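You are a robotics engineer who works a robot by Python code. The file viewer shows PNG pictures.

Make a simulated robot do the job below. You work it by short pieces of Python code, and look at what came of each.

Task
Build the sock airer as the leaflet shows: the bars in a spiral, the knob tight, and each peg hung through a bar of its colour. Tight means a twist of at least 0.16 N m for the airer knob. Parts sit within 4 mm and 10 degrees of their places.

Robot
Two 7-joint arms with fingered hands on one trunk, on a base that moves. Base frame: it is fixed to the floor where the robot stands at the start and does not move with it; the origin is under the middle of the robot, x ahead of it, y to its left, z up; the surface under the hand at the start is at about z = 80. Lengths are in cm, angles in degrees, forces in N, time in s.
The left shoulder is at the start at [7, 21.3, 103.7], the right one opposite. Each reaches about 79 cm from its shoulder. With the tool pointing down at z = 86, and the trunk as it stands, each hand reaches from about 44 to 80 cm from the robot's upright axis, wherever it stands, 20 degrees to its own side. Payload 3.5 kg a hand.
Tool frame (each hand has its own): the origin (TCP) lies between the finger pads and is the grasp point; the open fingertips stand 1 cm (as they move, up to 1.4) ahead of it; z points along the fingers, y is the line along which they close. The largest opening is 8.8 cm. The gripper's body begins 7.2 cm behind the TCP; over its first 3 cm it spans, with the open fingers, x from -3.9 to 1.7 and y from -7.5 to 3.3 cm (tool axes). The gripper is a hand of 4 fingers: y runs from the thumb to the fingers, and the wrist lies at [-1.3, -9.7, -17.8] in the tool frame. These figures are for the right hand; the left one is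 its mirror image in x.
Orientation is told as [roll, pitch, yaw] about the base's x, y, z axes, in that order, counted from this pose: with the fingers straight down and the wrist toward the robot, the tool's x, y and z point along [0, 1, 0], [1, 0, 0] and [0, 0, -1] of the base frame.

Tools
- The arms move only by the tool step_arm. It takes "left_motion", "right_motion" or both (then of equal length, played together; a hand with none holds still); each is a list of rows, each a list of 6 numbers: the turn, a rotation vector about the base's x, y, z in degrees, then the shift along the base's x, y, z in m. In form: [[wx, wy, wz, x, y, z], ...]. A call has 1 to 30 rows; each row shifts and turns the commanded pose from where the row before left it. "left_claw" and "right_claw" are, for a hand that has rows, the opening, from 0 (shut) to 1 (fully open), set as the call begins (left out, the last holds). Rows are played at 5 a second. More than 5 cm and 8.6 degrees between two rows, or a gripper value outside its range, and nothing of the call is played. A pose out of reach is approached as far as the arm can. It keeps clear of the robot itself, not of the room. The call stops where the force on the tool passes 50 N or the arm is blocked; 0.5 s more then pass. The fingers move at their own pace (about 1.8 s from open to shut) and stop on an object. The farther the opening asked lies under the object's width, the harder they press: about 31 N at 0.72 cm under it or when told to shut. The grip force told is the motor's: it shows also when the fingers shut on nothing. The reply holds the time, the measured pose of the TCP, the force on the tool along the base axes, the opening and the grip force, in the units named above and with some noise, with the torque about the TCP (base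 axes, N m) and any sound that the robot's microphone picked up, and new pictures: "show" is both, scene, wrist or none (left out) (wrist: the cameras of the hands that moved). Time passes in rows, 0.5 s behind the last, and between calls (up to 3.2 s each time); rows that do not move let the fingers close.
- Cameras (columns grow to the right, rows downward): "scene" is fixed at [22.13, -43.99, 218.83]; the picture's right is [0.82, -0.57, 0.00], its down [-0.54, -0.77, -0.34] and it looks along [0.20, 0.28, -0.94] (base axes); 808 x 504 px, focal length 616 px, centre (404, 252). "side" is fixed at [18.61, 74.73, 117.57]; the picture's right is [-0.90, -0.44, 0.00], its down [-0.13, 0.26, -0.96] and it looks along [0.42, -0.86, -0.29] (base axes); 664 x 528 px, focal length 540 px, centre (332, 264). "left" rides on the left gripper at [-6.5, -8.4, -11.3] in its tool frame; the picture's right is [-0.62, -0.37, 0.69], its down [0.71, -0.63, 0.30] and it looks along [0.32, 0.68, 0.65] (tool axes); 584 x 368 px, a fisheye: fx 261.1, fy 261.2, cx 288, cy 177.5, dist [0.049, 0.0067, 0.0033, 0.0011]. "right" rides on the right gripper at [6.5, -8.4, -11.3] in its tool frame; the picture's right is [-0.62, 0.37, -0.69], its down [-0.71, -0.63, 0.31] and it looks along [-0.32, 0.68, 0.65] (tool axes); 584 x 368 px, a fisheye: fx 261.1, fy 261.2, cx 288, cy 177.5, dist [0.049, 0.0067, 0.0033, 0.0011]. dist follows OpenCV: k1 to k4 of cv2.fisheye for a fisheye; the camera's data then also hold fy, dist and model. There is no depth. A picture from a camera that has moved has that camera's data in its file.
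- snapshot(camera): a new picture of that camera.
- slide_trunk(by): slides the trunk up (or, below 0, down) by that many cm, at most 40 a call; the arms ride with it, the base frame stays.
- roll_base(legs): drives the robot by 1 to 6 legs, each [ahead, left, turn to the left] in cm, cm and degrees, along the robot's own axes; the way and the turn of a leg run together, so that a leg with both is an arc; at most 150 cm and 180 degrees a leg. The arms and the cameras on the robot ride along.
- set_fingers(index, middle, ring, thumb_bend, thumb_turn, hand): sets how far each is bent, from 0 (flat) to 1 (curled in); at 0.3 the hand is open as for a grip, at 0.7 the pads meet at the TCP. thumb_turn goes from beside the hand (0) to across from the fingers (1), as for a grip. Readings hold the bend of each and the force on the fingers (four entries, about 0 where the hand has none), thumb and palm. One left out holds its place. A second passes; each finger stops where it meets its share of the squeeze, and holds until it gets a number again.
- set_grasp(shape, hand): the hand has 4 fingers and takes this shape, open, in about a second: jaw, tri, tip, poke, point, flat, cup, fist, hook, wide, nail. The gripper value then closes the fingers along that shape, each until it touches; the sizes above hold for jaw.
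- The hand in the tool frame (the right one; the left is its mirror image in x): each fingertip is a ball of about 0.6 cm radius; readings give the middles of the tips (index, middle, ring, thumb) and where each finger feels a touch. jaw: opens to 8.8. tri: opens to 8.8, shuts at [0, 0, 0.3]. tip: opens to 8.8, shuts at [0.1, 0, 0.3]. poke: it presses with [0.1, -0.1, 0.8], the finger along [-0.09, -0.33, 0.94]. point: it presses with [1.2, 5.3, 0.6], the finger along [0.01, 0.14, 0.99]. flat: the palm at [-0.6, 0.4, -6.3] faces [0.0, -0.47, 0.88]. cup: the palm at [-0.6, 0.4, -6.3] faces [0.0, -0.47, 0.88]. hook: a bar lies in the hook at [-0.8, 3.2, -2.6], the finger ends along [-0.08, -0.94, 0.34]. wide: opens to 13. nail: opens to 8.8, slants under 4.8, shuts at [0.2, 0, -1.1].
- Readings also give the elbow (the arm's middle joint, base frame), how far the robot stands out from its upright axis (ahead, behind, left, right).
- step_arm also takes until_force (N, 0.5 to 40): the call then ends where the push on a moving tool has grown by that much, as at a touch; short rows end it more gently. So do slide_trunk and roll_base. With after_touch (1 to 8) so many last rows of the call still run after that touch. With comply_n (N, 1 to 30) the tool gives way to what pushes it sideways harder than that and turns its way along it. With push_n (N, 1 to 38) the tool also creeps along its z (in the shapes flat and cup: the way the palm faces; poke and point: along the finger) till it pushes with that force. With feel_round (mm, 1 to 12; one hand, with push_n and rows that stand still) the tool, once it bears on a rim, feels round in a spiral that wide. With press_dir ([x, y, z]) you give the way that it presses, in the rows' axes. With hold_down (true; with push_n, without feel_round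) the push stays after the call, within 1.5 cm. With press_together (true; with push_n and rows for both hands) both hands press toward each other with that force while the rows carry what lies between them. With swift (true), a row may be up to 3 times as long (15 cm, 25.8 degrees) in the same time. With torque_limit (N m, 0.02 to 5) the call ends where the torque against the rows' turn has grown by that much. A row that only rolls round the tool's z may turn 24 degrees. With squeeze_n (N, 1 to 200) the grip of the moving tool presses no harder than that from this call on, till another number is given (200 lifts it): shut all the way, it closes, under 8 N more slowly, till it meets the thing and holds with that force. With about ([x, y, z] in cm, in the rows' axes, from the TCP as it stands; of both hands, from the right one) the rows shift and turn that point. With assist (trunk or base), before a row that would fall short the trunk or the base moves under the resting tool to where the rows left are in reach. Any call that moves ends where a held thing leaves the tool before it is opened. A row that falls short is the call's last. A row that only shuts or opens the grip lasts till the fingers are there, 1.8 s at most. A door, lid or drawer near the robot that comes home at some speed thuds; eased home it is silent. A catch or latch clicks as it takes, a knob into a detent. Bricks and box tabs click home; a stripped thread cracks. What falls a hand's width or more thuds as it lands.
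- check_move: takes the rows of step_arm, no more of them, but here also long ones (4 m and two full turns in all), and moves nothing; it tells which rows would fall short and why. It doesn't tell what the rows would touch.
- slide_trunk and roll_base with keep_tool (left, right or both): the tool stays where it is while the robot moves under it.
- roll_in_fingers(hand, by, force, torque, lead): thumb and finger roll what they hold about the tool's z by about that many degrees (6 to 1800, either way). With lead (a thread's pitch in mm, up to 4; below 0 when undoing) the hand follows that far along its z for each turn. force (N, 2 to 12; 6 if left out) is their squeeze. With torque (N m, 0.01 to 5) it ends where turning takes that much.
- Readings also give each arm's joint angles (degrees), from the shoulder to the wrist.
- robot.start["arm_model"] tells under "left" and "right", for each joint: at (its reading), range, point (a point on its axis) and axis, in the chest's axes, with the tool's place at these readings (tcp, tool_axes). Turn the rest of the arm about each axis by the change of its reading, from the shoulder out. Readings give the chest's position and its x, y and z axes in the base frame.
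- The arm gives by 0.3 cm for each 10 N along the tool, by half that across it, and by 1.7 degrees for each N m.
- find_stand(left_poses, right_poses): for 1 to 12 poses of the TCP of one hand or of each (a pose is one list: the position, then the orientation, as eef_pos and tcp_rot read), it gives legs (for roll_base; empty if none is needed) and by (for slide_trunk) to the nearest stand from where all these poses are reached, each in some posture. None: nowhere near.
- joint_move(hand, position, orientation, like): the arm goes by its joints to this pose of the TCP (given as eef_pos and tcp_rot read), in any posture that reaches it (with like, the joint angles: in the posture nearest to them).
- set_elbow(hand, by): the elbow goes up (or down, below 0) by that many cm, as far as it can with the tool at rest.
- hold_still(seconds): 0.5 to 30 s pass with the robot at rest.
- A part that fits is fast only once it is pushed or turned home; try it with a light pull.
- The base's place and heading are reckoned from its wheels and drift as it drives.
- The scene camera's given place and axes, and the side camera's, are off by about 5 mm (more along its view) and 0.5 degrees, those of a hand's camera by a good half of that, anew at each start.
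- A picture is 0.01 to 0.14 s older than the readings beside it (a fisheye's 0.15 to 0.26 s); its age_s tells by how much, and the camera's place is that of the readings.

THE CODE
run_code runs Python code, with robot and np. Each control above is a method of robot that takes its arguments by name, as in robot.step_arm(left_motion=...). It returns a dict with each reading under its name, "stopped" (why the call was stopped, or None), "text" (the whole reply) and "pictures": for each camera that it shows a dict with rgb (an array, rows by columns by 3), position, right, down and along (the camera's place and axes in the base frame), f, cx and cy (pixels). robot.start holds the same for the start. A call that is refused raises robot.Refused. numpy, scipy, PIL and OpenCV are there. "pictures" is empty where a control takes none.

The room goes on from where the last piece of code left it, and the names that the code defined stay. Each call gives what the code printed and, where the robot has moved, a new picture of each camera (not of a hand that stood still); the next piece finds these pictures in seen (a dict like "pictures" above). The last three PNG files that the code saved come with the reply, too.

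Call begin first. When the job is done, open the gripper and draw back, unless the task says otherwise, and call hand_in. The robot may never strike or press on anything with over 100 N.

Request:
begin()

```text
The code runs in /workdir/runs/start0.
clock: 0.0
left_eef_pos: [53.29, 20.75, 104.04]
left_tcp_rot: [0.0, 0.1, 0.1]
left_force: [0.1, 0.4, 0.1]
left_ft_torque: [0.0, 0.02, 0.0]
left_finger_gap: 8.75
left_gripper_force: 0.1
left_shape: jaw
left_bend: [0.3, 0.3, 0.3, 0.3, 0.97]
left_finger forces: [0.0, 0.0, 0.0, 0.0, 0.0, 0.0]
left_fingertips: [[-0.45, 4.89, 0.24], [0.95, 4.96, 0.3], [2.34, 4.97, -0.04], [-0.01, -5.08, 0.11]]
left_joint angles: [164.9, 19.0, 22.0, 103.4, 31.9, -24.3, -14.9]
left_elbow: [16.81, 30.05, 129.94]
right_eef_pos: [50.17, -20.61, 114.0]
right_tcp_rot: [-0.1, 0.0, 0.0]
right_force: [-0.3, 0.6, 0.1]
right_ft_torque: [0.0, 0.04, 0.01]
right_finger_gap: 8.76
right_gripper_force: 0.0
right_shape: jaw
right_bend: [0.3, 0.3, 0.3, 0.3, 0.97]
right_finger forces: [0.1, 0.0, 0.0, 0.0, 0.0, 0.0]
right_fingertips: [[0.4, 4.91, 0.28], [-0.94, 4.96, 0.35], [-2.33, 5.04, 0.01], [0.03, -5.08, 0.12]]
right_joint angles: [169.9, 21.6, 33.9, 92.0, 51.4, -38.0, -26.3]
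right_elbow: [14.0, -30.59, 130.6]
trunk travel left (down, up): [-60.0, 24.0]
robot x, y, heading: [-0.28, 0.15, -0.0]
stands out: [59.6, 26.5, 36.7, 38.1]
chest position: [0.19, 0.06, 103.76]
chest axes: [[1.0, 0.0, -0.0025], [0.0, 1.0, 0.0], [0.0025, 0.0, 1.0]]
at 0 s; pictures: scene, right, left, side
```

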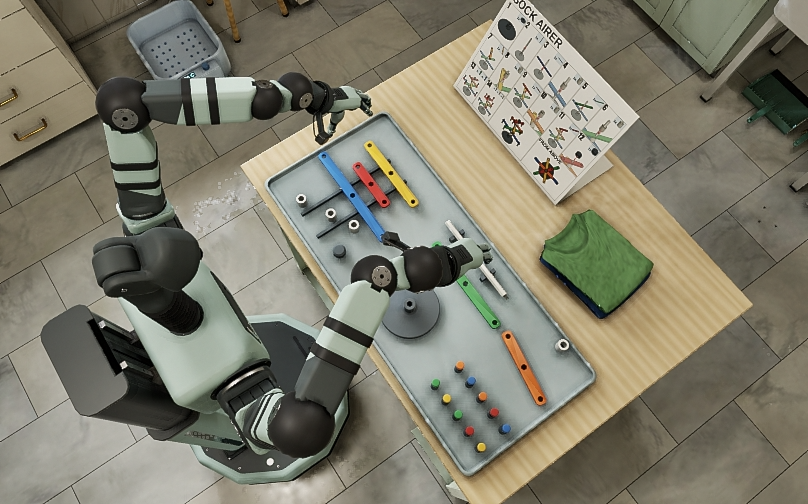

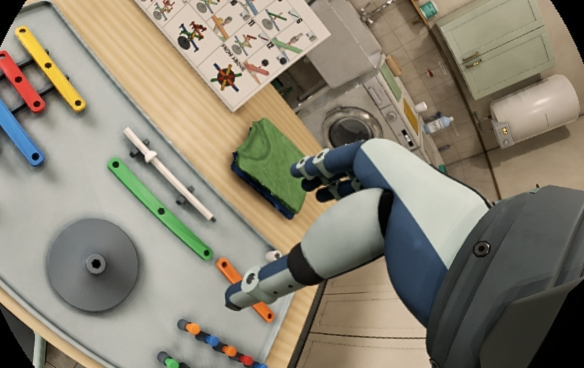

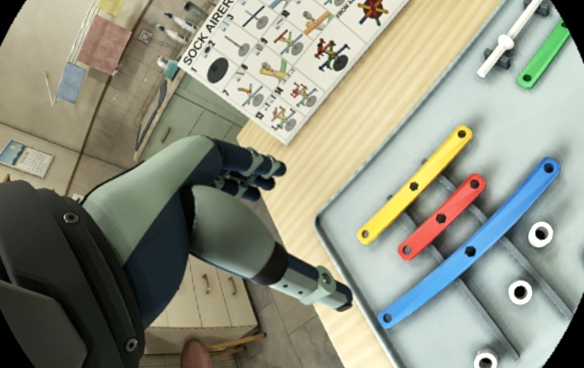

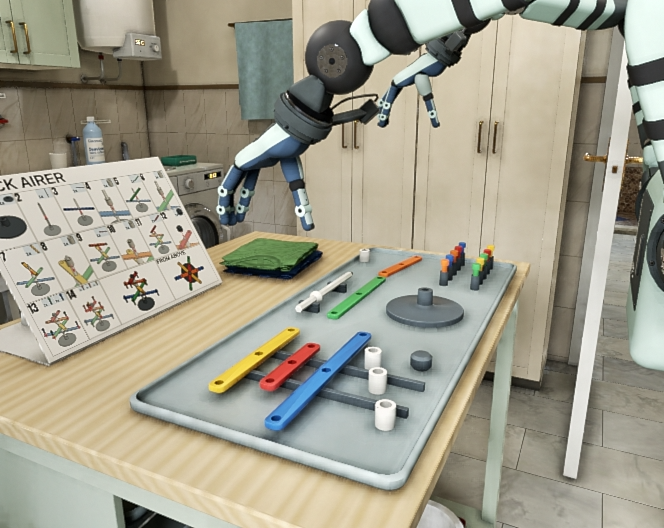

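```python
import os, json
from PIL import Image
print(os.getcwd(), os.listdir('.'))
st=robot.start
print(st.keys())
for k,p in st['pictures'].items():
    print(k,{a:(b if a!='rgb' else b.shape) for a,b in p.items()})
print(st['arm_model'])
def save(img,name,scale=1,crop=None):
    im=Image.fromarray(np.asarray(img).astype(np.uint8))
    if crop: im=im.crop(crop)
    if scale!=1: im=im.resize((int(im.width*scale),int(im.height*scale)),Image.LANCZOS)
    im.save(name)
save(st['pictures']['scene']['rgb'],'a.png',4,(440,0,660,220))
save(st['pictures']['side']['rgb'],'b.png',4,(0,140,240,380))
save(st['pictures']['scene']['rgb'],'c.png',3,(250,100,620,490))
```

```text
/workdir/runs/start0 ['now.json', '.link', '.new', '.mark', '.shown', 'printed.txt', 'pics']
dict_keys(['stopped', 'text', 'clock', 'left_eef_pos', 'left_tcp_rot', 'left_force', 'left_ft_torque', 'left_finger_gap', 'left_gripper_force', 'left_shape', 'left_bend', 'left_finger forces', 'left_fingertips', 'left_joint angles', 'left_elbow', 'right_eef_pos', 'right_tcp_rot', 'right_force', 'right_ft_torque', 'right_finger_gap', 'right_gripper_force', 'right_shape', 'right_bend', 'right_finger forces', 'right_fingertips', 'right_joint angles', 'right_elbow', 'trunk travel left (down, up)', 'robot x, y, heading', 'stands out', 'chest position', 'chest axes', 'pictures', 'arm_model'])
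scene {'position': array([ 22.13, -43.99, 218.83]), 'right': array([ 0.8209, -0.5711,  0.    ]), 'down': array([-0.5366, -0.7712, -0.3424]), 'along': array([ 0.1955,  0.281 , -0.9396]), 'f': 616.5, 'cx': 404.0, 'cy': 252.0, 'age_s': 0.059, 'rgb': (504, 808, 3)}
right {'position': array([ 41.88, -14.2 , 125.44]), 'right': array([ 0.3695, -0.6192,  0.6929]), 'down': array([-0.6299, -0.715 , -0.3032]), 'along': array([ 0.6832, -0.3245, -0.6542]), 'f': 261.1, 'cx': 288.0, 'cy': 177.5, 'fy': 261.2, 'dist': array([0.049 , 0.0067, 0.0033, 0.0011]), 'model': 'fisheye', 'age_s': 0.191, 'rgb': (368, 584, 3)}
left {'position': array([ 44.77,  14.21, 115.23]), 'right': array([-0.3687, -0.6206, -0.692 ]), 'down': array([-0.6311,  0.7137, -0.3039]), 'along': array([ 0.6825,  0.3247, -0.6548]), 'f': 261.1, 'cx': 288.0, 'cy': 177.5, 'fy': 261.2, 'dist': array([0.049 , 0.0067, 0.0033, 0.0011]), 'model': 'fisheye', 'age_s': 0.2, 'rgb': (368, 584, 3)}
side {'position': array([ 18.61,  74.73, 117.57]), 'right': array([-0.8979, -0.4402,  0.    ]), 'down': array([-0.1264,  0.2579, -0.9579]), 'along': array([ 0.4216, -0.8601, -0.2872]), 'f': 540.1, 'cx': 332.0, 'cy': 264.0, 'age_s': 0.087, 'rgb': (528, 664, 3)}
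{'left': {'at': [164.94, 19.03, 22.01, 103.43, 31.89, -24.3, -14.93], 'range': [[-66.0, 170.0], [-23.0, 147.0], [-147.0, 147.0], [2.0, 144.0], [-84.0, 84.0], [-115.0, 115.0], [-172.0, 172.0]], 'point': [[6.74, 14.54, 0.03], [6.74, 21.29, 0.03], [8.89, 24.18, 8.12], [16.6, 29.89, 26.64], [36.64, 21.25, 21.83], [42.92, 22.02, 18.32], [46.25, 22.02, 13.94]], 'axis': [[0.0, -1.0, 0.0], [-0.9663, 0.0, 0.2574], [-0.2433, -0.326, -0.9135], [0.2843, 0.8765, -0.3885], [0.4521, 0.2348, 0.8605], [0.2052, -0.9662, 0.1558], [-0.6051, -0.0001, 0.7962]], 'slides': [False, False, False, False, False, False, False], 'tcp': [52.68, 20.76, 0.58], 'tool_axes': [[0.0, 1.0, 0.0001], [1.0, 0.0, 0.0041], [0.0041, 0.0001, -1.0]]}, 'right': {'at': [169.92, 21.57, 33.88, 92.02, 51.42, -37.98, -26.26], 'range': [[-66.0, 170.0], [-23.0, 147.0], [-147.0, 147.0], [2.0, 144.0], [-84.0, 84.0], [-115.0, 115.0], [-172.0, 172.0]], 'point': [[6.74, -14.54, 0.03], [6.74, -21.29, 0.03], [8.16, -24.54, 8.14], [13.94, -30.63, 27.23], [33.26, -19.88, 30.47], [39.88, -21.85, 28.35], [43.21, -21.85, 23.97]], 'axis': [[0.0, -1.0, 0.0], [0.985, 0.0, -0.1725], [0.1604, -0.3676, 0.9161], [-0.4964, 0.7721, 0.3968], [-0.1904, 0.3491, -0.9176], [-0.3525, -0.8966, -0.2679], [0.605, 0.0001, -0.7962]], 'slides': [False, False, False, False, False, False, False], 'tcp': [49.64, -20.58, 10.6], 'tool_axes': [[0.0003, 1.0, 0.0003], [1.0, -0.0003, 0.004], [0.004, 0.0003, -1.0]]}}
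at 0 s; pictures: a.png, b.png, c.png
```

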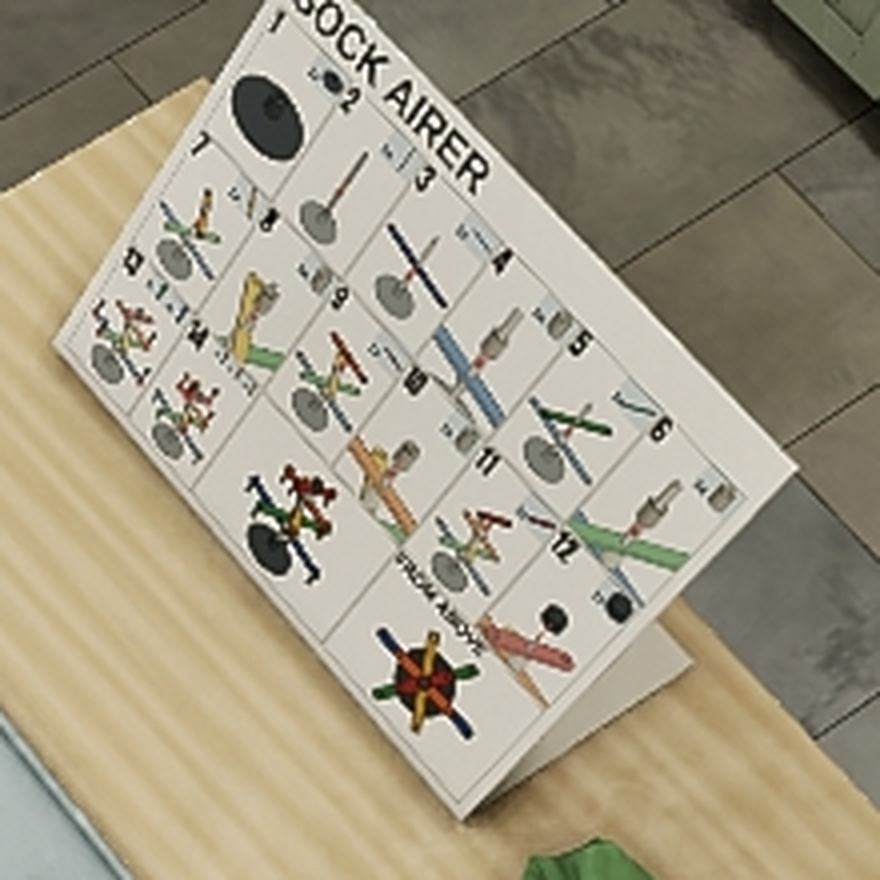

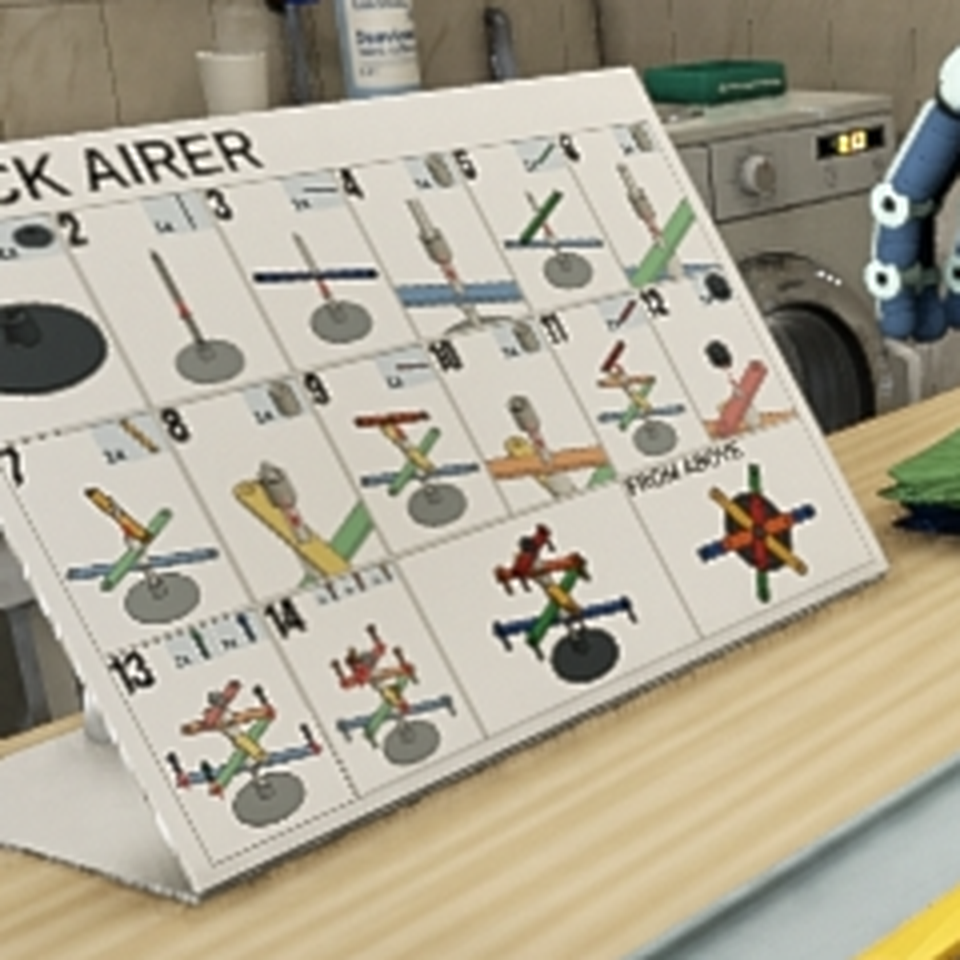

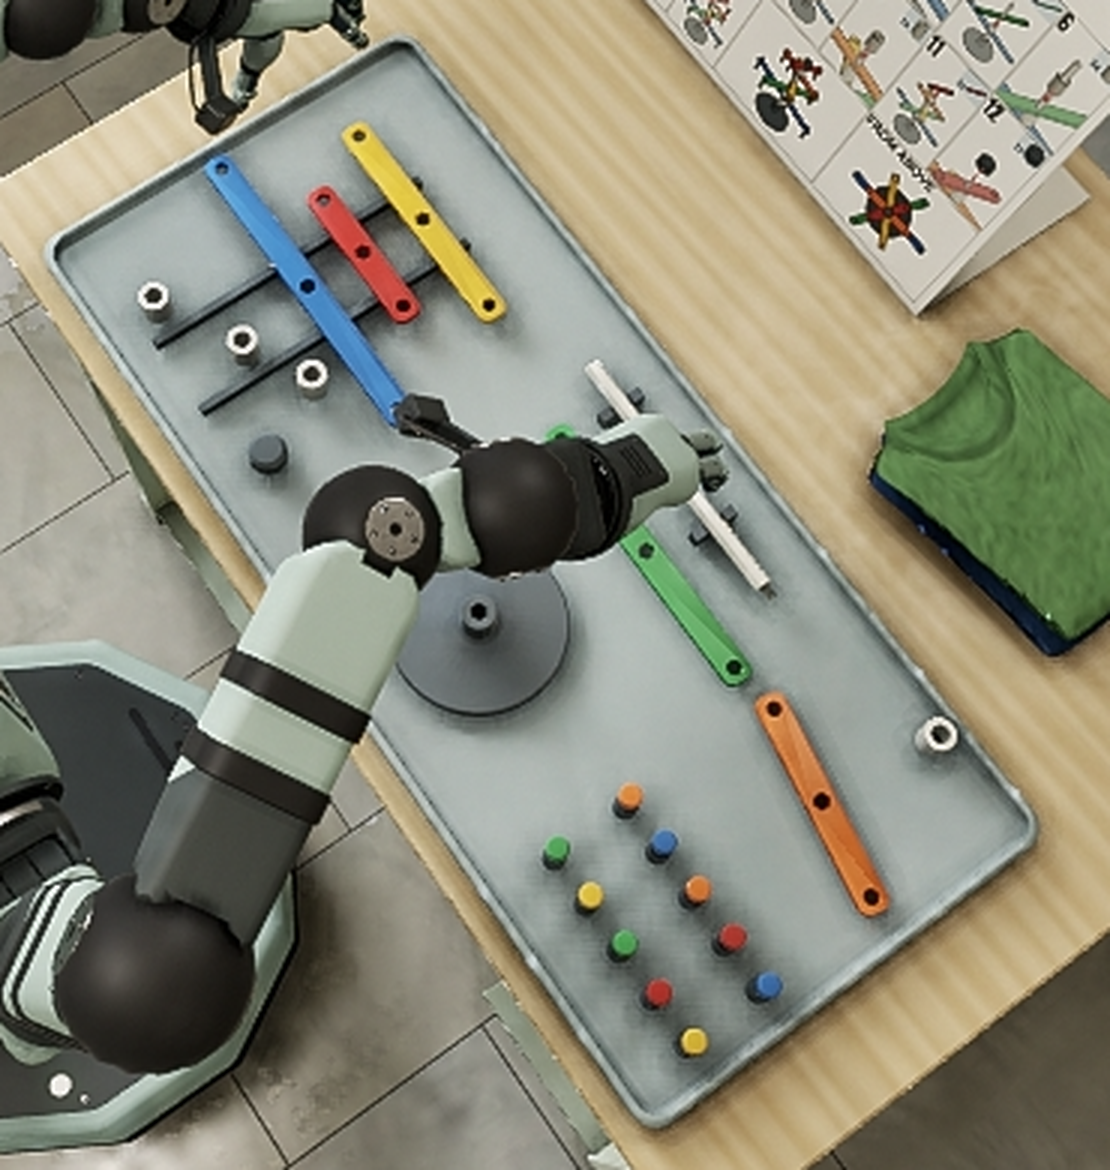

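```python
lib = r'''
import numpy as np, cv2, time
from PIL import Image, ImageDraw
from scipy.spatial.transform import Rotation as Rot
R0=np.array([[0,1,0],[1,0,0],[0,0,-1.]]).T
def Rof(rpy): return Rot.from_euler('xyz',rpy,degrees=True).as_matrix()@R0
def rpyof(R): return Rot.from_matrix(R@R0.T).as_euler('xyz',degrees=True)
def rv(v): return Rot.from_rotvec(np.radians(np.array(v,float))).as_matrix()
def unit(v):
    v=np.array(v,float); return v/np.linalg.norm(v)
def camR(c):
    M=np.array([c['right'],c['down'],c['along']],float).T
    u,s,vt=np.linalg.svd(M); return u@vt
def proj(c,P):
    P=np.array(P,float); q=(P-np.array(c['position']))@camR(c)
    if c.get('model')=='fisheye':
        r=np.hypot(q[...,0],q[...,1]); th=np.arctan2(r,q[...,2]); k=c['dist']
        td=th*(1+k[0]*th**2+k[1]*th**4+k[2]*th**6+k[3]*th**8)
        s=td/np.maximum(r,1e-9)
        return np.stack([c['cx']+c['f']*q[...,0]*s,c['cy']+c['fy']*q[...,1]*s],-1)
    return np.stack([c['cx']+c['f']*q[...,0]/q[...,2],c['cy']+c['f']*q[...,1]/q[...,2]],-1)
def ray(c,uv):
    uv=np.array(uv,float)
    x=(uv[...,0]-c['cx'])/c['f']; y=(uv[...,1]-c['cy'])/c.get('fy',c['f'])
    if c.get('model')=='fisheye':
        td=np.hypot(x,y); th=td.copy() if hasattr(td,'copy') else td; k=c['dist']
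        for i in range(12):
            f=th*(1+k[0]*th**2+k[1]*th**4+k[2]*th**6+k[3]*th**8)-td
            df=1+3*k[0]*th**2+5*k[1]*th**4+7*k[2]*th**6+9*k[3]*th**8
            th=th-f/df
        s=np.sin(th)/np.maximum(td,1e-9)
        q=np.stack([x*s,y*s,np.cos(th)],-1)
    else:
        q=np.stack([x,y,np.ones_like(x)],-1); q=q/np.linalg.norm(q,axis=-1,keepdims=True)
    return q@camR(c).T
def hitz(c,uv,z):
    d=ray(c,uv); p=np.array(c['position'],float)
    t=(z-p[2])/d[...,2]
    return p+d*t[...,None]
def tri(obs):
    A=np.zeros((3,3)); b=np.zeros(3)
    for c,uv in obs:
        d=ray(c,uv); M=np.eye(3)-np.outer(d,d); A+=M; b+=M@np.array(c['position'])
    P=np.linalg.solve(A,b)
    return P,[np.round(proj(c,P)-np.array(uv),1).tolist() for c,uv in obs]
def save(img,name,scale=1,crop=None):
    im=Image.fromarray(np.asarray(img).astype(np.uint8))
    if crop: im=im.crop(crop)
    if scale!=1: im=im.resize((int(im.width*scale),int(im.height*scale)),Image.BICUBIC)
    im.save(name)
def warp(c,P):
    uv=proj(c,P).astype(np.float32)
    return cv2.remap(np.ascontiguousarray(c['rgb']),uv[...,0],uv[...,1],cv2.INTER_CUBIC)
def ortho(c,z,x0,x1,y0,y1,ppc=20,grid=1,name=None):
    # picture up = +x, left = +y
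    xs=x1-(np.arange(int((x1-x0)*ppc))+.5)/ppc; ys=y1-(np.arange(int((y1-y0)*ppc))+.5)/ppc
    X,Y=np.meshgrid(xs,ys,indexing='ij')
    img=warp(c,np.stack([X,Y,np.full_like(X,z)],-1))
    if grid:
        im=Image.fromarray(img); d=ImageDraw.Draw(im)
        for x in np.arange(np.ceil(x0/grid)*grid,x1+1e-6,grid):
            for y in np.arange(np.ceil(y0/grid)*grid,y1+1e-6,grid):
                u=(y1-y)*ppc-.5; v=(x1-x)*ppc-.5
                d.line([u-2,v,u+2,v],fill=(255,0,255)); d.line([u,v-2,u,v+2],fill=(255,0,255))
            d.text((1,(x1-x)*ppc-10),'%g'%x,fill=(255,0,0))
        for y in np.arange(np.ceil(y0/grid)*grid,y1+1e-6,grid):
            d.text(((y1-y)*ppc+2,1),'%g'%y,fill=(255,0,0))
        img=np.array(im)
    if name: save(img,name)
    return img
def vcam(c,target,fov=30,size=800,up=(0,0,1)):
    a=unit(np.array(target,float)-np.array(c['position'])); r=unit(np.cross(a,up)); d=np.cross(a,r)
    f=size/2/np.tan(np.radians(fov/2))
    v=dict(position=np.array(c['position']),right=r,down=d,along=a,f=f,cx=size/2,cy=size/2)
    U,V=np.meshgrid(np.arange(size),np.arange(size))
    D=ray(v,np.stack([U,V],-1))
    v['rgb']=warp(c,np.array(c['position'])+D*30)
    return v
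'''
open('/workdir/lib.py','w').write(lib)
exec(lib)
P=st['pictures']; sc,sd,L,Rr=P['scene'],P['side'],P['left'],P['right']
def t(name,obs):
    p,e=tri(obs); print(name,np.round(p,2),e)
t('leaf BL',[(sc,(453.3,86)),(sd,(50,363.5))])
t('leaf BR',[(sc,(556,204)),(sd,(222,283))])
t('leaf TR',[(sc,(639.5,117)),(sd,(158.5,156.5))])
t('base top',[(sc,(409.5,303.7)),(sd,(425,289)),(Rr,(94,264))])
t('blue mid',[(sc,(352.5,195.3)),(sd,(326,371)),(L,(470.5,251))])
t('yellow mid',[(sc,(391,173)),(sd,(259,353)),(L,(414,186))])
t('spacer1',[(sc,(301,198.7)),(sd,(385,404)),(L,(485,360))])
t('knob',[(sc,(339,250)),(sd,(420,355))])
t('orange mid',[(sc,(524,367)),(sd,(401,265))])
ortho(sc,81,20,80,-60,40,11,5,'a.png')
```

```text
leaf BL [88.16 28.16 80.55] [[-0.2, 0.7], [-1.2, -0.5]]
leaf BR [ 88.59 -13.73  80.35] [[-0.4, 0.9], [-1.0, -0.5]]
leaf TR [103.41 -13.96 106.51] [[-0.2, 0.5], [-0.5, -0.3]]
base top [ 44.09 -15.23  85.36] [[1.7, 0.8], [-0.3, -0.4], [-3.3, -0.3]]
blue mid [48.59 15.63 82.64] [[0.8, 0.9], [-0.7, -1.0], [-1.0, 2.7]]
yellow mid [59.6  15.31 82.8 ] [[0.4, 0.7], [-0.4, -0.8], [-0.7, 1.4]]
spacer1 [37.92 21.46 83.45] [[1.8, 1.0], [-1.3, -0.2], [-1.0, 5.1]]
knob [38.24  5.86 82.79] [[0.2, -0.2], [0.4, 0.1]]
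orange mid [ 57.15 -40.42  81.23] [[0.1, -0.1], [0.1, 0.0]]
at 0 s; pictures: a.png
```

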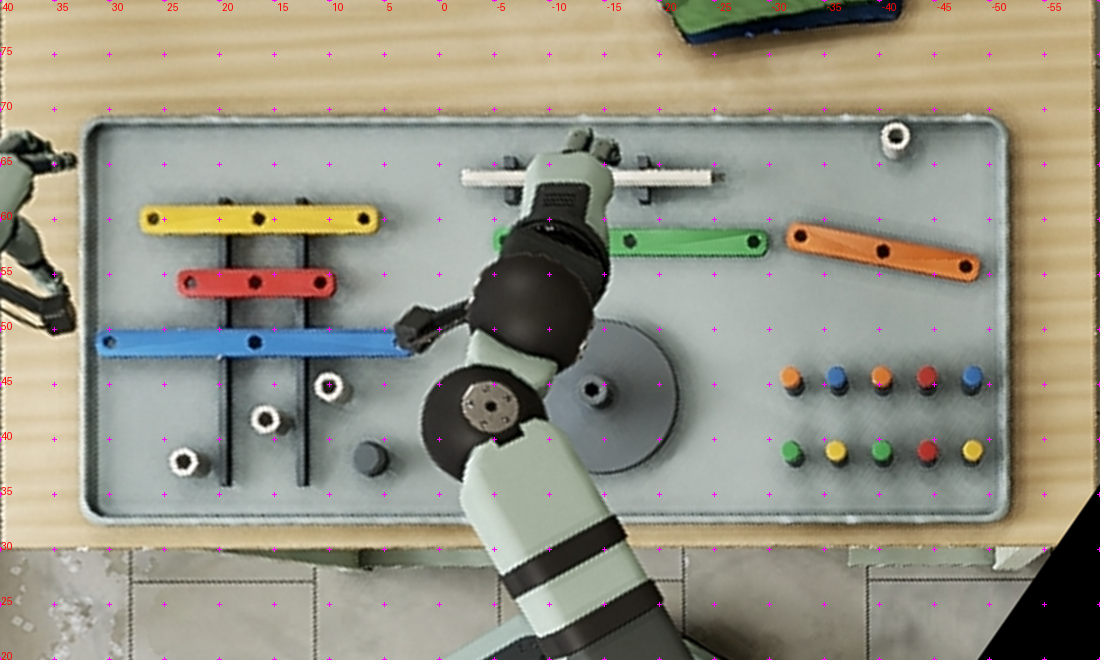

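```python
lib2 = r'''
S={'r':robot.start}
def upd(r):
    S['r']=r; return r
def pose(h,r=None):
    r=r or S['r']; return np.array(r[h+'_eef_pos'],float),Rof(r[h+'_tcp_rot'])
def brief(h,r=None):
    r=r or S['r']
    print(h,'pos',r[h+'_eef_pos'],'rot',r[h+'_tcp_rot'],'F',r[h+'_force'],'T',r[h+'_ft_torque'],'gap',r[h+'_finger_gap'],'gf',r[h+'_gripper_force'],'stop:',r['stopped'])
def full(h,r=None):
    r=r or S['r']; brief(h,r)
    print('   bend',r[h+'_bend'],'ff',r[h+'_finger forces'],'tips',r[h+'_fingertips'],'q',r[h+'_joint angles'],'elbow',r[h+'_elbow'])
def tail(r=None):
    r=r or S['r']
    print(' | '.join(l for l in r['text'].split('\n') if not any(l.startswith(k) for k in ('left_','right_','clock','trunk travel','stands out','chest ','robot x'))))
def mkrows(p0,Ra,p1,Rb,step=3.0,astep=7.0,n=None):
    dp=np.array(p1,float)-p0; w=np.degrees(Rot.from_matrix(Rb@Ra.T).as_rotvec())
    if n is None: n=int(max(1,np.ceil(np.linalg.norm(dp)/step),np.ceil(np.linalg.norm(w)/astep)))
    return [list(map(float,np.r_[w/n,dp/n/100]))]*n
def asR(R):
    R=np.array(R,float); return R if R.shape==(3,3) else Rof(R)
def play(h,rows,claw=None,**kw):
    for i in range(0,len(rows),30):
        a={h+'_motion':[list(map(float,x)) for x in rows[i:i+30]]}
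        if claw is not None: a[h+'_claw']=float(claw)
        r=upd(robot.step_arm(**a,**kw))
        if r['stopped']: break
    return r
Z6=[0.]*6
def goto(h,p=None,R=None,step=3.0,astep=7.0,claw=None,fix=0,quiet=False,**kw):
    p0,Ra=pose(h)
    p=p0 if p is None else np.array(p,float); R=Ra if R is None else asR(R)
    r=play(h,mkrows(p0,Ra,p,R,step,astep),claw,**kw)
    for i in range(fix):
        if r['stopped']: break
        p0,Ra=pose(h)
        if np.linalg.norm(p-p0)<0.04 and np.degrees(Rot.from_matrix(R@Ra.T).magnitude())<0.3: break
        r=play(h,mkrows(p0,Ra,p,R,step,astep))
    if not quiet or r['stopped']: brief(h)
    return r
def rel(h,d,w=(0,0,0),step=2.0,astep=7,claw=None,quiet=False,n=None,**kw):
    r=play(h,mkrows(np.zeros(3),np.eye(3),d,rv(w),step,astep,n),claw,**kw)
    if not quiet or r['stopped']: brief(h)
    return r
def chk(h,way):
    p0,Ra=pose(h); rows=[]
    for p,R in way:
        R=asR(R); p=np.array(p,float); rows+=mkrows(p0,Ra,p,R,10,25); p0,Ra=p,R
    r=robot.check_move(**{h+'_motion':rows}); print(len(rows),'rows:',r['text'][:700]); return r
def snap(c):
    r=robot.snapshot(camera=c); return r['pictures'][c]
def leaf(c,name,ppc=25):
    O=np.array([88.2,28.2,80.5]); U=unit(np.array([88.6,-13.7,80.4])-O); V=unit([14.85,0,26.1])
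    u=np.arange(-1,43,1/ppc); v=np.arange(31,-1,-1/ppc); UU,VV=np.meshgrid(u,v)
    img=warp(c,O+UU[...,None]*U+VV[...,None]*V); save(img,name); return img
'''
open('/workdir/lib2.py','w').write(lib2)
exec(lib2)
leaf(sc,'a.png'); leaf(sd,'b.png')
print(robot.start['text'])
chk('left',[([78,22,103],[0,-25,0])])
chk('left',[([82,20,101],[0,-30,0])])
```

```text
clock: 0.0
left_eef_pos: [53.29, 20.75, 104.04]
left_tcp_rot: [0.0, 0.1, 0.1]
left_force: [0.1, 0.4, 0.1]
left_ft_torque: [0.0, 0.02, 0.0]
left_finger_gap: 8.75
left_gripper_force: 0.1
left_shape: jaw
left_bend: [0.3, 0.3, 0.3, 0.3, 0.97]
left_finger forces: [0.0, 0.0, 0.0, 0.0, 0.0, 0.0]
left_fingertips: [[-0.45, 4.89, 0.24], [0.95, 4.96, 0.3], [2.34, 4.97, -0.04], [-0.01, -5.08, 0.11]]
left_joint angles: [164.9, 19.0, 22.0, 103.4, 31.9, -24.3, -14.9]
left_elbow: [16.81, 30.05, 129.94]
right_eef_pos: [50.17, -20.61, 114.0]
right_tcp_rot: [-0.1, 0.0, 0.0]
right_force: [-0.3, 0.6, 0.1]
right_ft_torque: [0.0, 0.04, 0.01]
right_finger_gap: 8.76
right_gripper_force: 0.0
right_shape: jaw
right_bend: [0.3, 0.3, 0.3, 0.3, 0.97]
right_finger forces: [0.1, 0.0, 0.0, 0.0, 0.0, 0.0]
right_fingertips: [[0.4, 4.91, 0.28], [-0.94, 4.96, 0.35], [-2.33, 5.04, 0.01], [0.03, -5.08, 0.12]]
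right_joint angles: [169.9, 21.6, 33.9, 92.0, 51.4, -38.0, -26.3]
right_elbow: [14.0, -30.59, 130.6]
trunk travel left (down, up): [-60.0, 24.0]
robot x, y, heading: [-0.28, 0.15, -0.0]
stands out: [59.6, 26.5, 36.7, 38.1]
chest position: [0.19, 0.06, 103.76]
chest axes: [[1.0, 0.0, -0.0025], [0.0, 1.0, 0.0], [0.0025, 0.0, 1.0]]
3 rows: every row is in reach
left fingertips at the last pose, as now bent (base frame): [[82.3, 21.5, 104.9], [82.5, 22.9, 104.8], [82.3, 24.3, 105.1], [73.3, 22.0, 100.8]]
3 rows: every row is in reach
left fingertips at the last pose, as now bent (base frame): [[86.1, 19.5, 103.3], [86.3, 20.9, 103.3], [86.1, 22.3, 103.5], [77.5, 20.0, 98.4]]
at 0 s; pictures: scene, side, a.png, b.png
```

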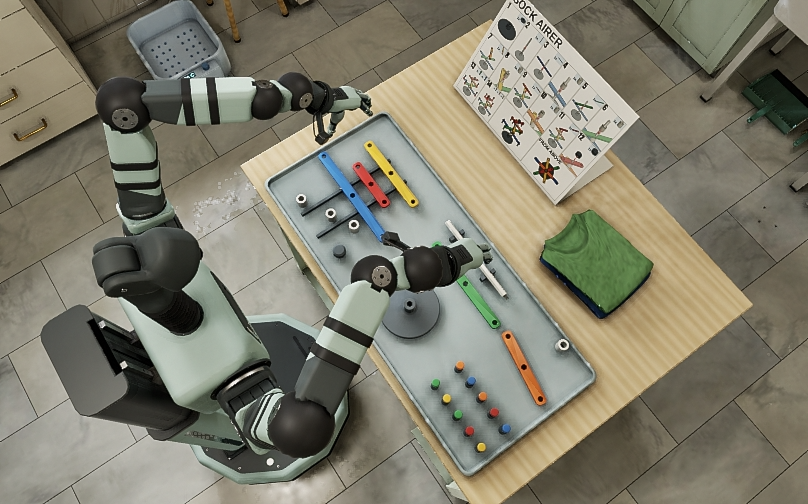

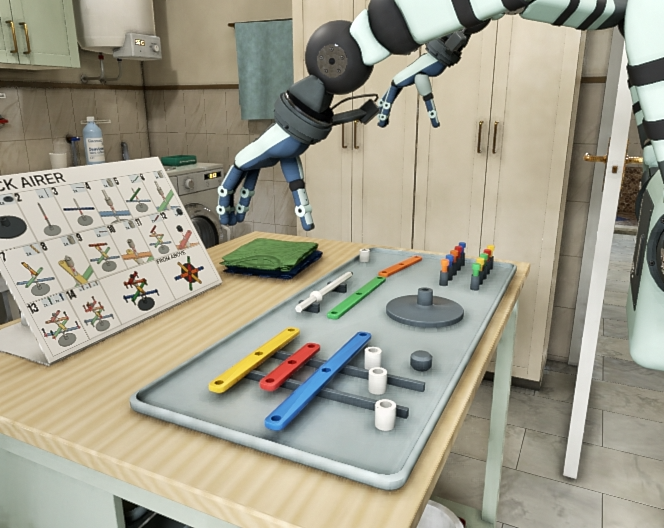

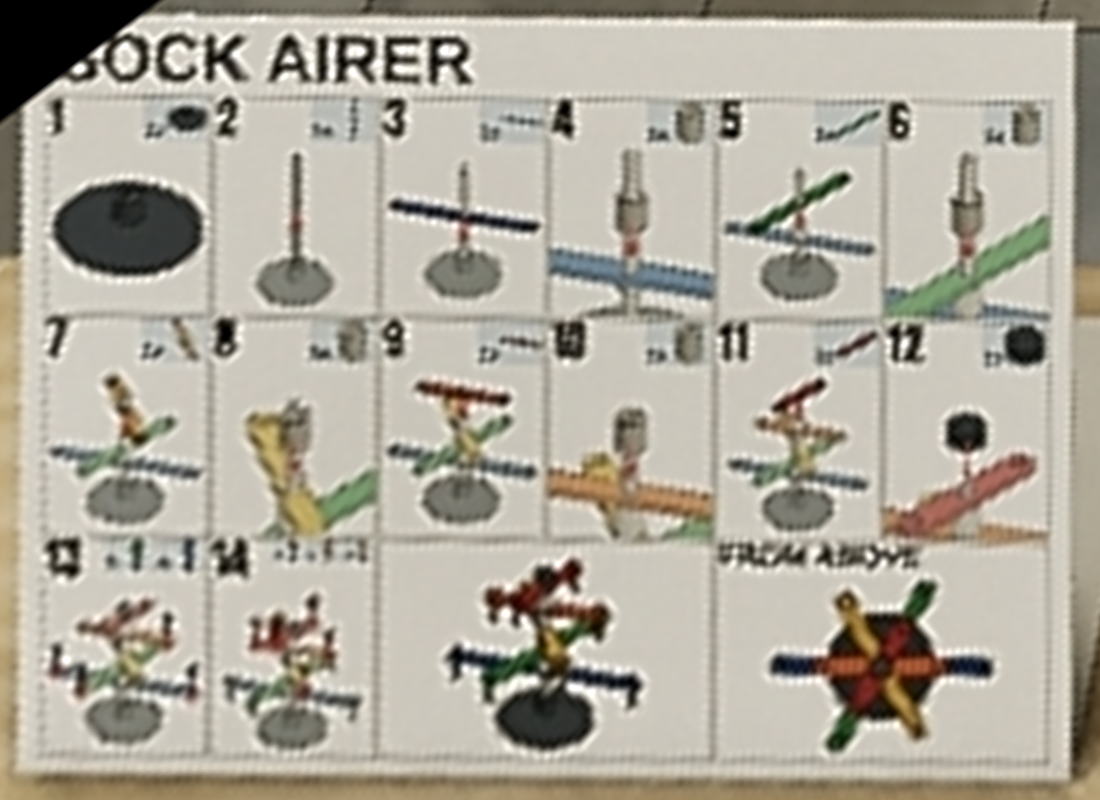

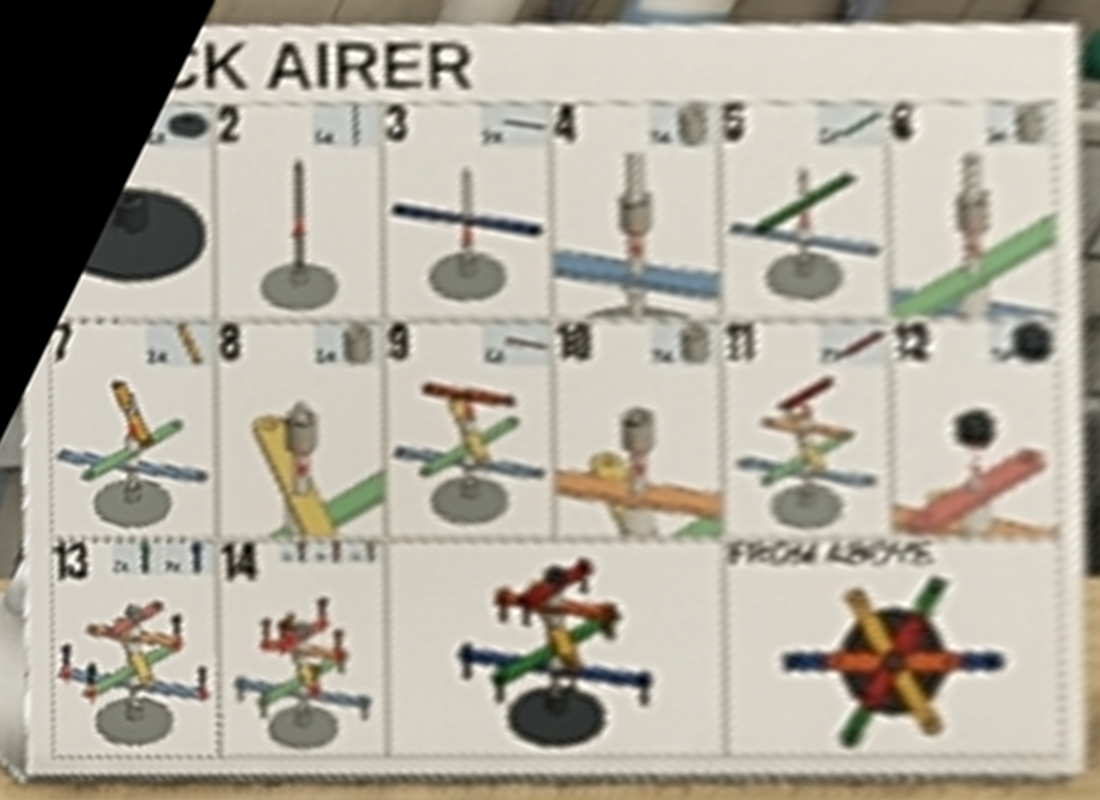

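```python
goto('left',[82,22,101],[0,-20,0],step=4)
c=snap('left'); leaf(c,'a.png')
goto('left',[81,6,99],[0,-20,-10],step=4)
c=snap('left'); leaf(c,'b.png')
```

```text
left pos [80.37, 22.18, 101.08] rot [0.3, -18.6, -0.5] F [0.3, 0.3, 0.3] T [-0.02, -0.05, -0.02] gap 8.76 gf 0.0 stop: None
left pos [80.42, 14.37, 99.97] rot [-0.3, -19.4, -4.3] F [-0.6, -0.8, -0.8] T [0.02, 0.04, 0.0] gap 8.76 gf 0.1 stop: None
at 4 s; pictures: scene, left, side, a.png, b.png
```

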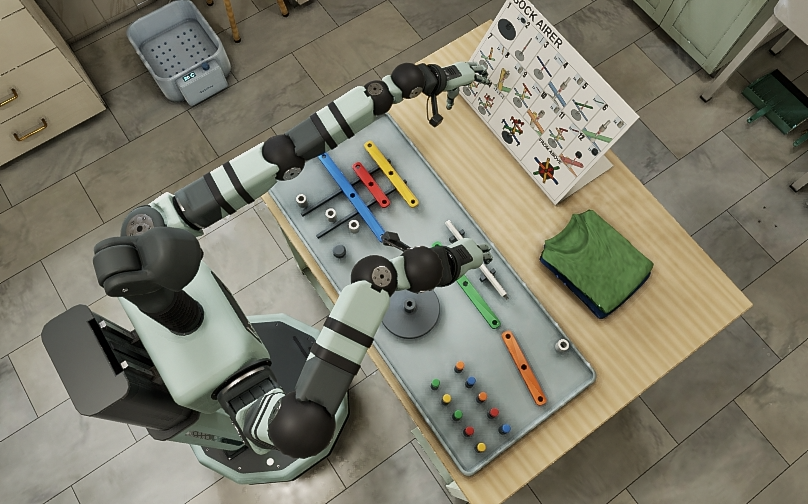

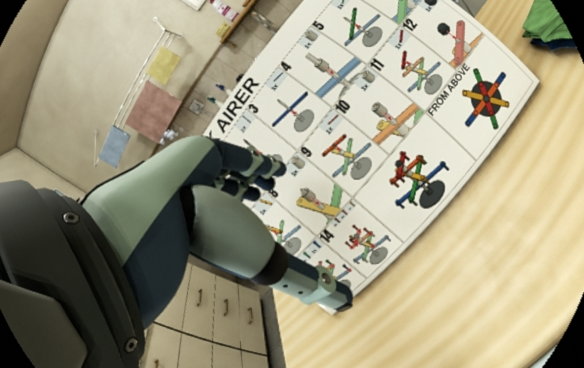

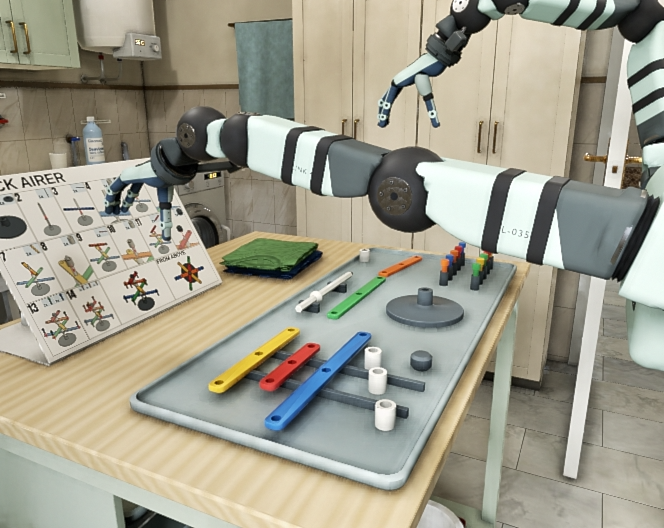

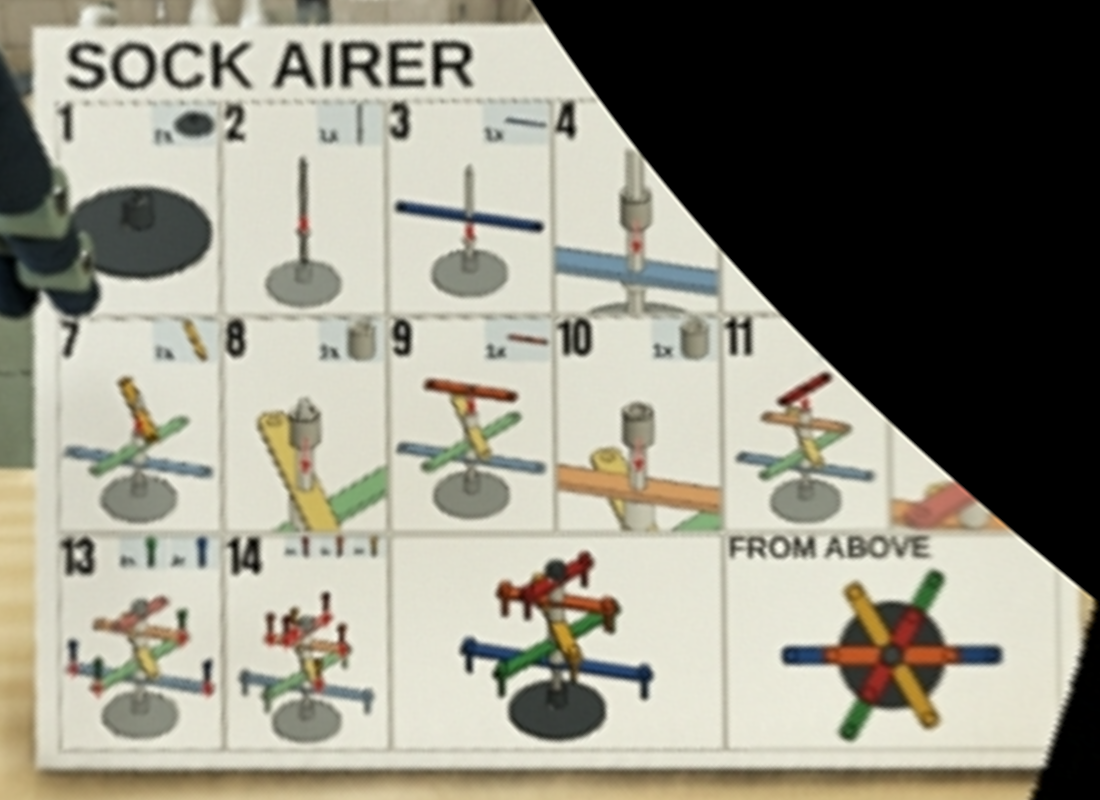

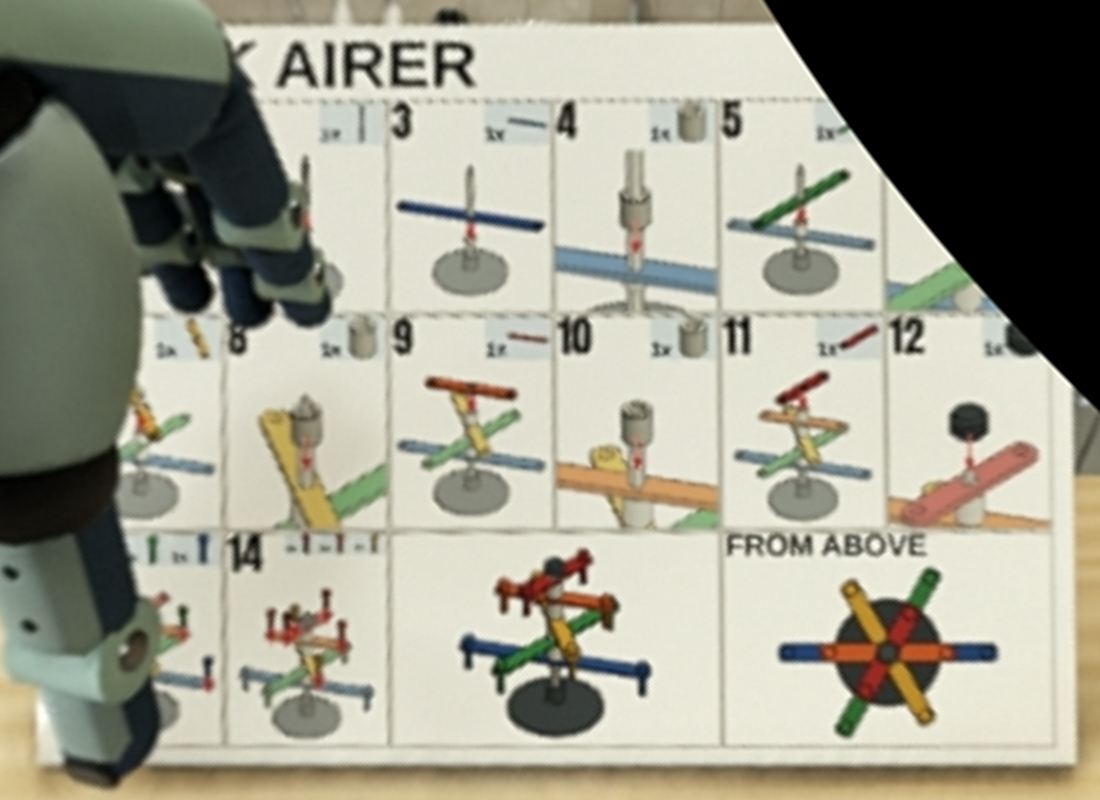

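```python
tail(); full('left')
goto('left',[55,24,103],[0,0,0],step=4); tail(); full('left')
c1=snap('left')
goto('right',[52,-22,100],[0,0,0],step=3); tail(); full('right')
c2=snap('right')
save(c2['rgb'],'a.png',2)
```

```text
left hand out of reach, approached as far as the arm can: row 3 (row 3: the arm is stretched; short by 2.3 cm and 1.0 degrees) | left joints allow a turn about the tool's z of: [0.0, -10.0]
left pos [80.42, 14.37, 99.97] rot [-0.3, -19.4, -4.3] F [-0.6, -0.8, -0.8] T [0.02, 0.04, 0.0] gap 8.76 gf 0.1 stop: None
   bend [0.3, 0.3, 0.3, 0.3, 0.97] ff [0.0, 0.1, 0.0, 0.0, 0.1, 0.1] tips [[-0.45, 4.89, 0.24], [0.95, 4.96, 0.3], [2.34, 4.97, -0.04], [-0.01, -5.08, 0.11]] q [105.1, -4.2, 2.0, 10.5, 0.4, -37.9, -0.6] elbow [36.28, 18.88, 108.74]
left pos [54.7, 24.29, 103.27] rot [0.1, -0.2, -0.2] F [0.2, 0.3, 0.1] T [0.0, 0.03, 0.02] gap 8.76 gf 0.0 stop: None
left joints allow a turn about the tool's z of: [80.0, -60.0]
left pos [54.7, 24.29, 103.27] rot [0.1, -0.2, -0.2] F [0.2, 0.3, 0.1] T [0.0, 0.03, 0.02] gap 8.76 gf 0.0 stop: None
   bend [0.3, 0.3, 0.3, 0.3, 0.97] ff [0.1, 0.1, 0.1, 0.1, 0.0, 0.1] tips [[-0.45, 4.89, 0.24], [0.95, 4.96, 0.3], [2.34, 4.97, -0.04], [-0.01, -5.08, 0.11]] q [165.3, 1.9, -7.2, 101.5, -5.3, -26.5, -3.8] elbow [17.13, 22.6, 131.5]
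right pos [51.85, -22.06, 100.06] rot [-0.1, 0.0, 0.0] F [-0.5, 0.4, -0.6] T [0.0, 0.03, -0.03] gap 8.76 gf 0.1 stop: None
right joints allow a turn about the tool's z of: [90.0, -160.0]
right pos [51.85, -22.06, 100.06] rot [-0.1, 0.0, 0.0] F [-0.5, 0.4, -0.6] T [0.0, 0.03, -0.03] gap 8.76 gf 0.1 stop: None
   bend [0.3, 0.3, 0.3, 0.3, 0.97] ff [0.0, 0.0, 0.0, 0.0, 0.0, 0.1] tips [[0.4, 4.91, 0.28], [-0.94, 4.96, 0.35], [-2.33, 5.04, 0.01], [0.03, -5.08, 0.12]] q [155.5, 35.2, 40.1, 109.0, 52.5, -11.9, -22.5] elbow [19.54, -36.98, 125.62]
at 8 s; pictures: scene, right, left, side, a.png
```

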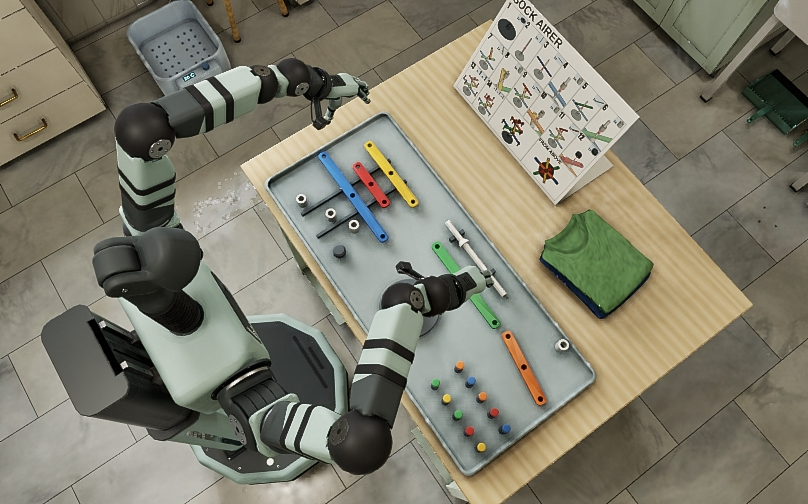

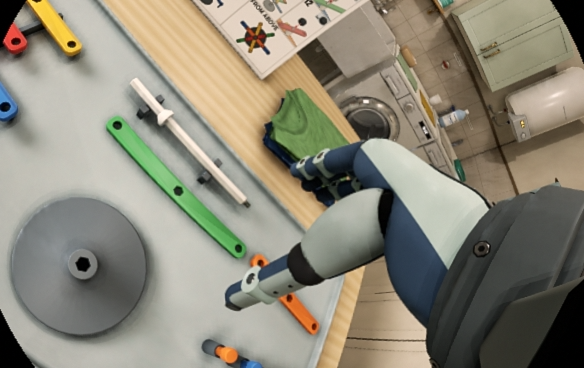

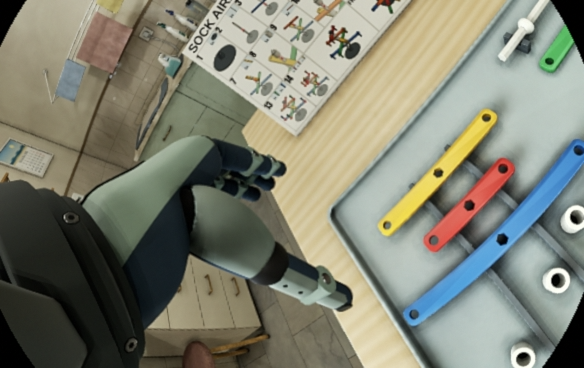

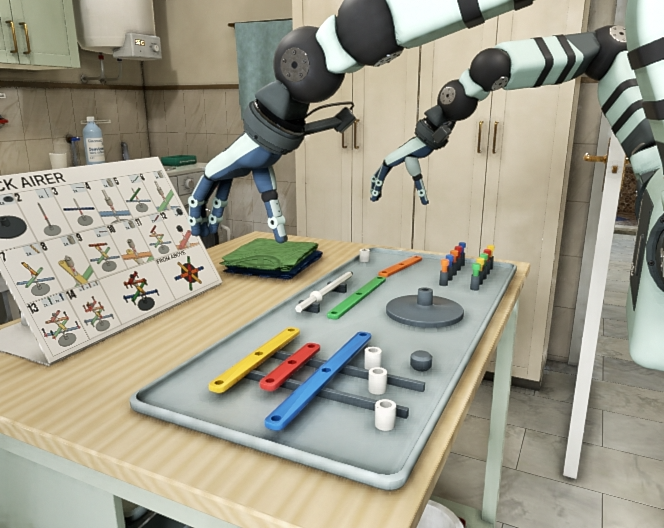

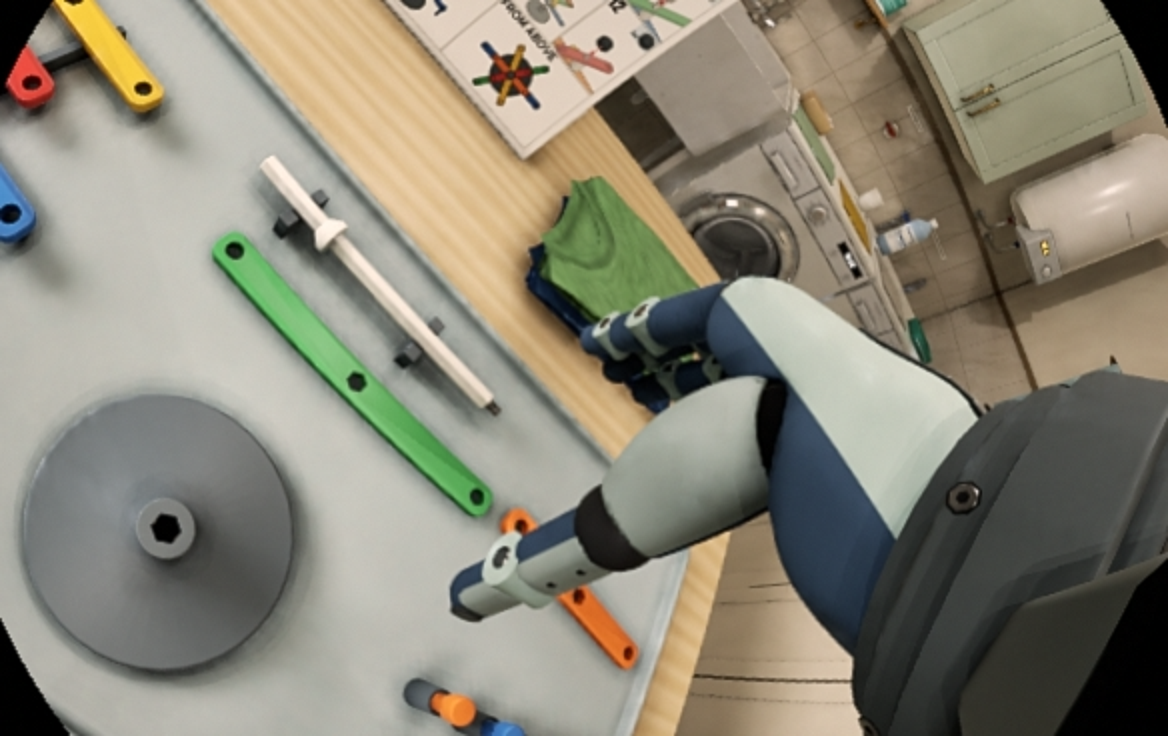

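```python
VR=[]
def view(h,p,R,lst,step=3.5):
    goto(h,p,R,step=step,quiet=True)
    r=upd(robot.hold_still(seconds=0.5))
    c=snap(h); c['tp'],c['tR']=pose(h); lst.append(c); brief(h); return c
c=view('right',[52.5,-21.7,90],[0,0,0],VR)
ortho(c,85.3,41,47,-18,-12,120,1,'a.png')
c=view('right',[68,-14,90],[0,0,0],VR)
ortho(c,82.8,53,68,-30,0,38,1,'b.png')
save(c['rgb'],'c.png',2)
```

```text
right pos [52.62, -21.61, 89.86] rot [-0.1, 0.0, 0.0] F [-1.6, 0.4, -0.1] T [0.01, -0.02, 0.05] gap 8.76 gf 0.0 stop: None
right pos [68.03, -13.78, 90.11] rot [0.4, 0.1, 0.0] F [0.3, 0.4, 1.2] T [-0.02, -0.01, 0.0] gap 8.77 gf 0.1 stop: None
at 11 s; pictures: scene, right, side, a.png, b.png, c.png
```

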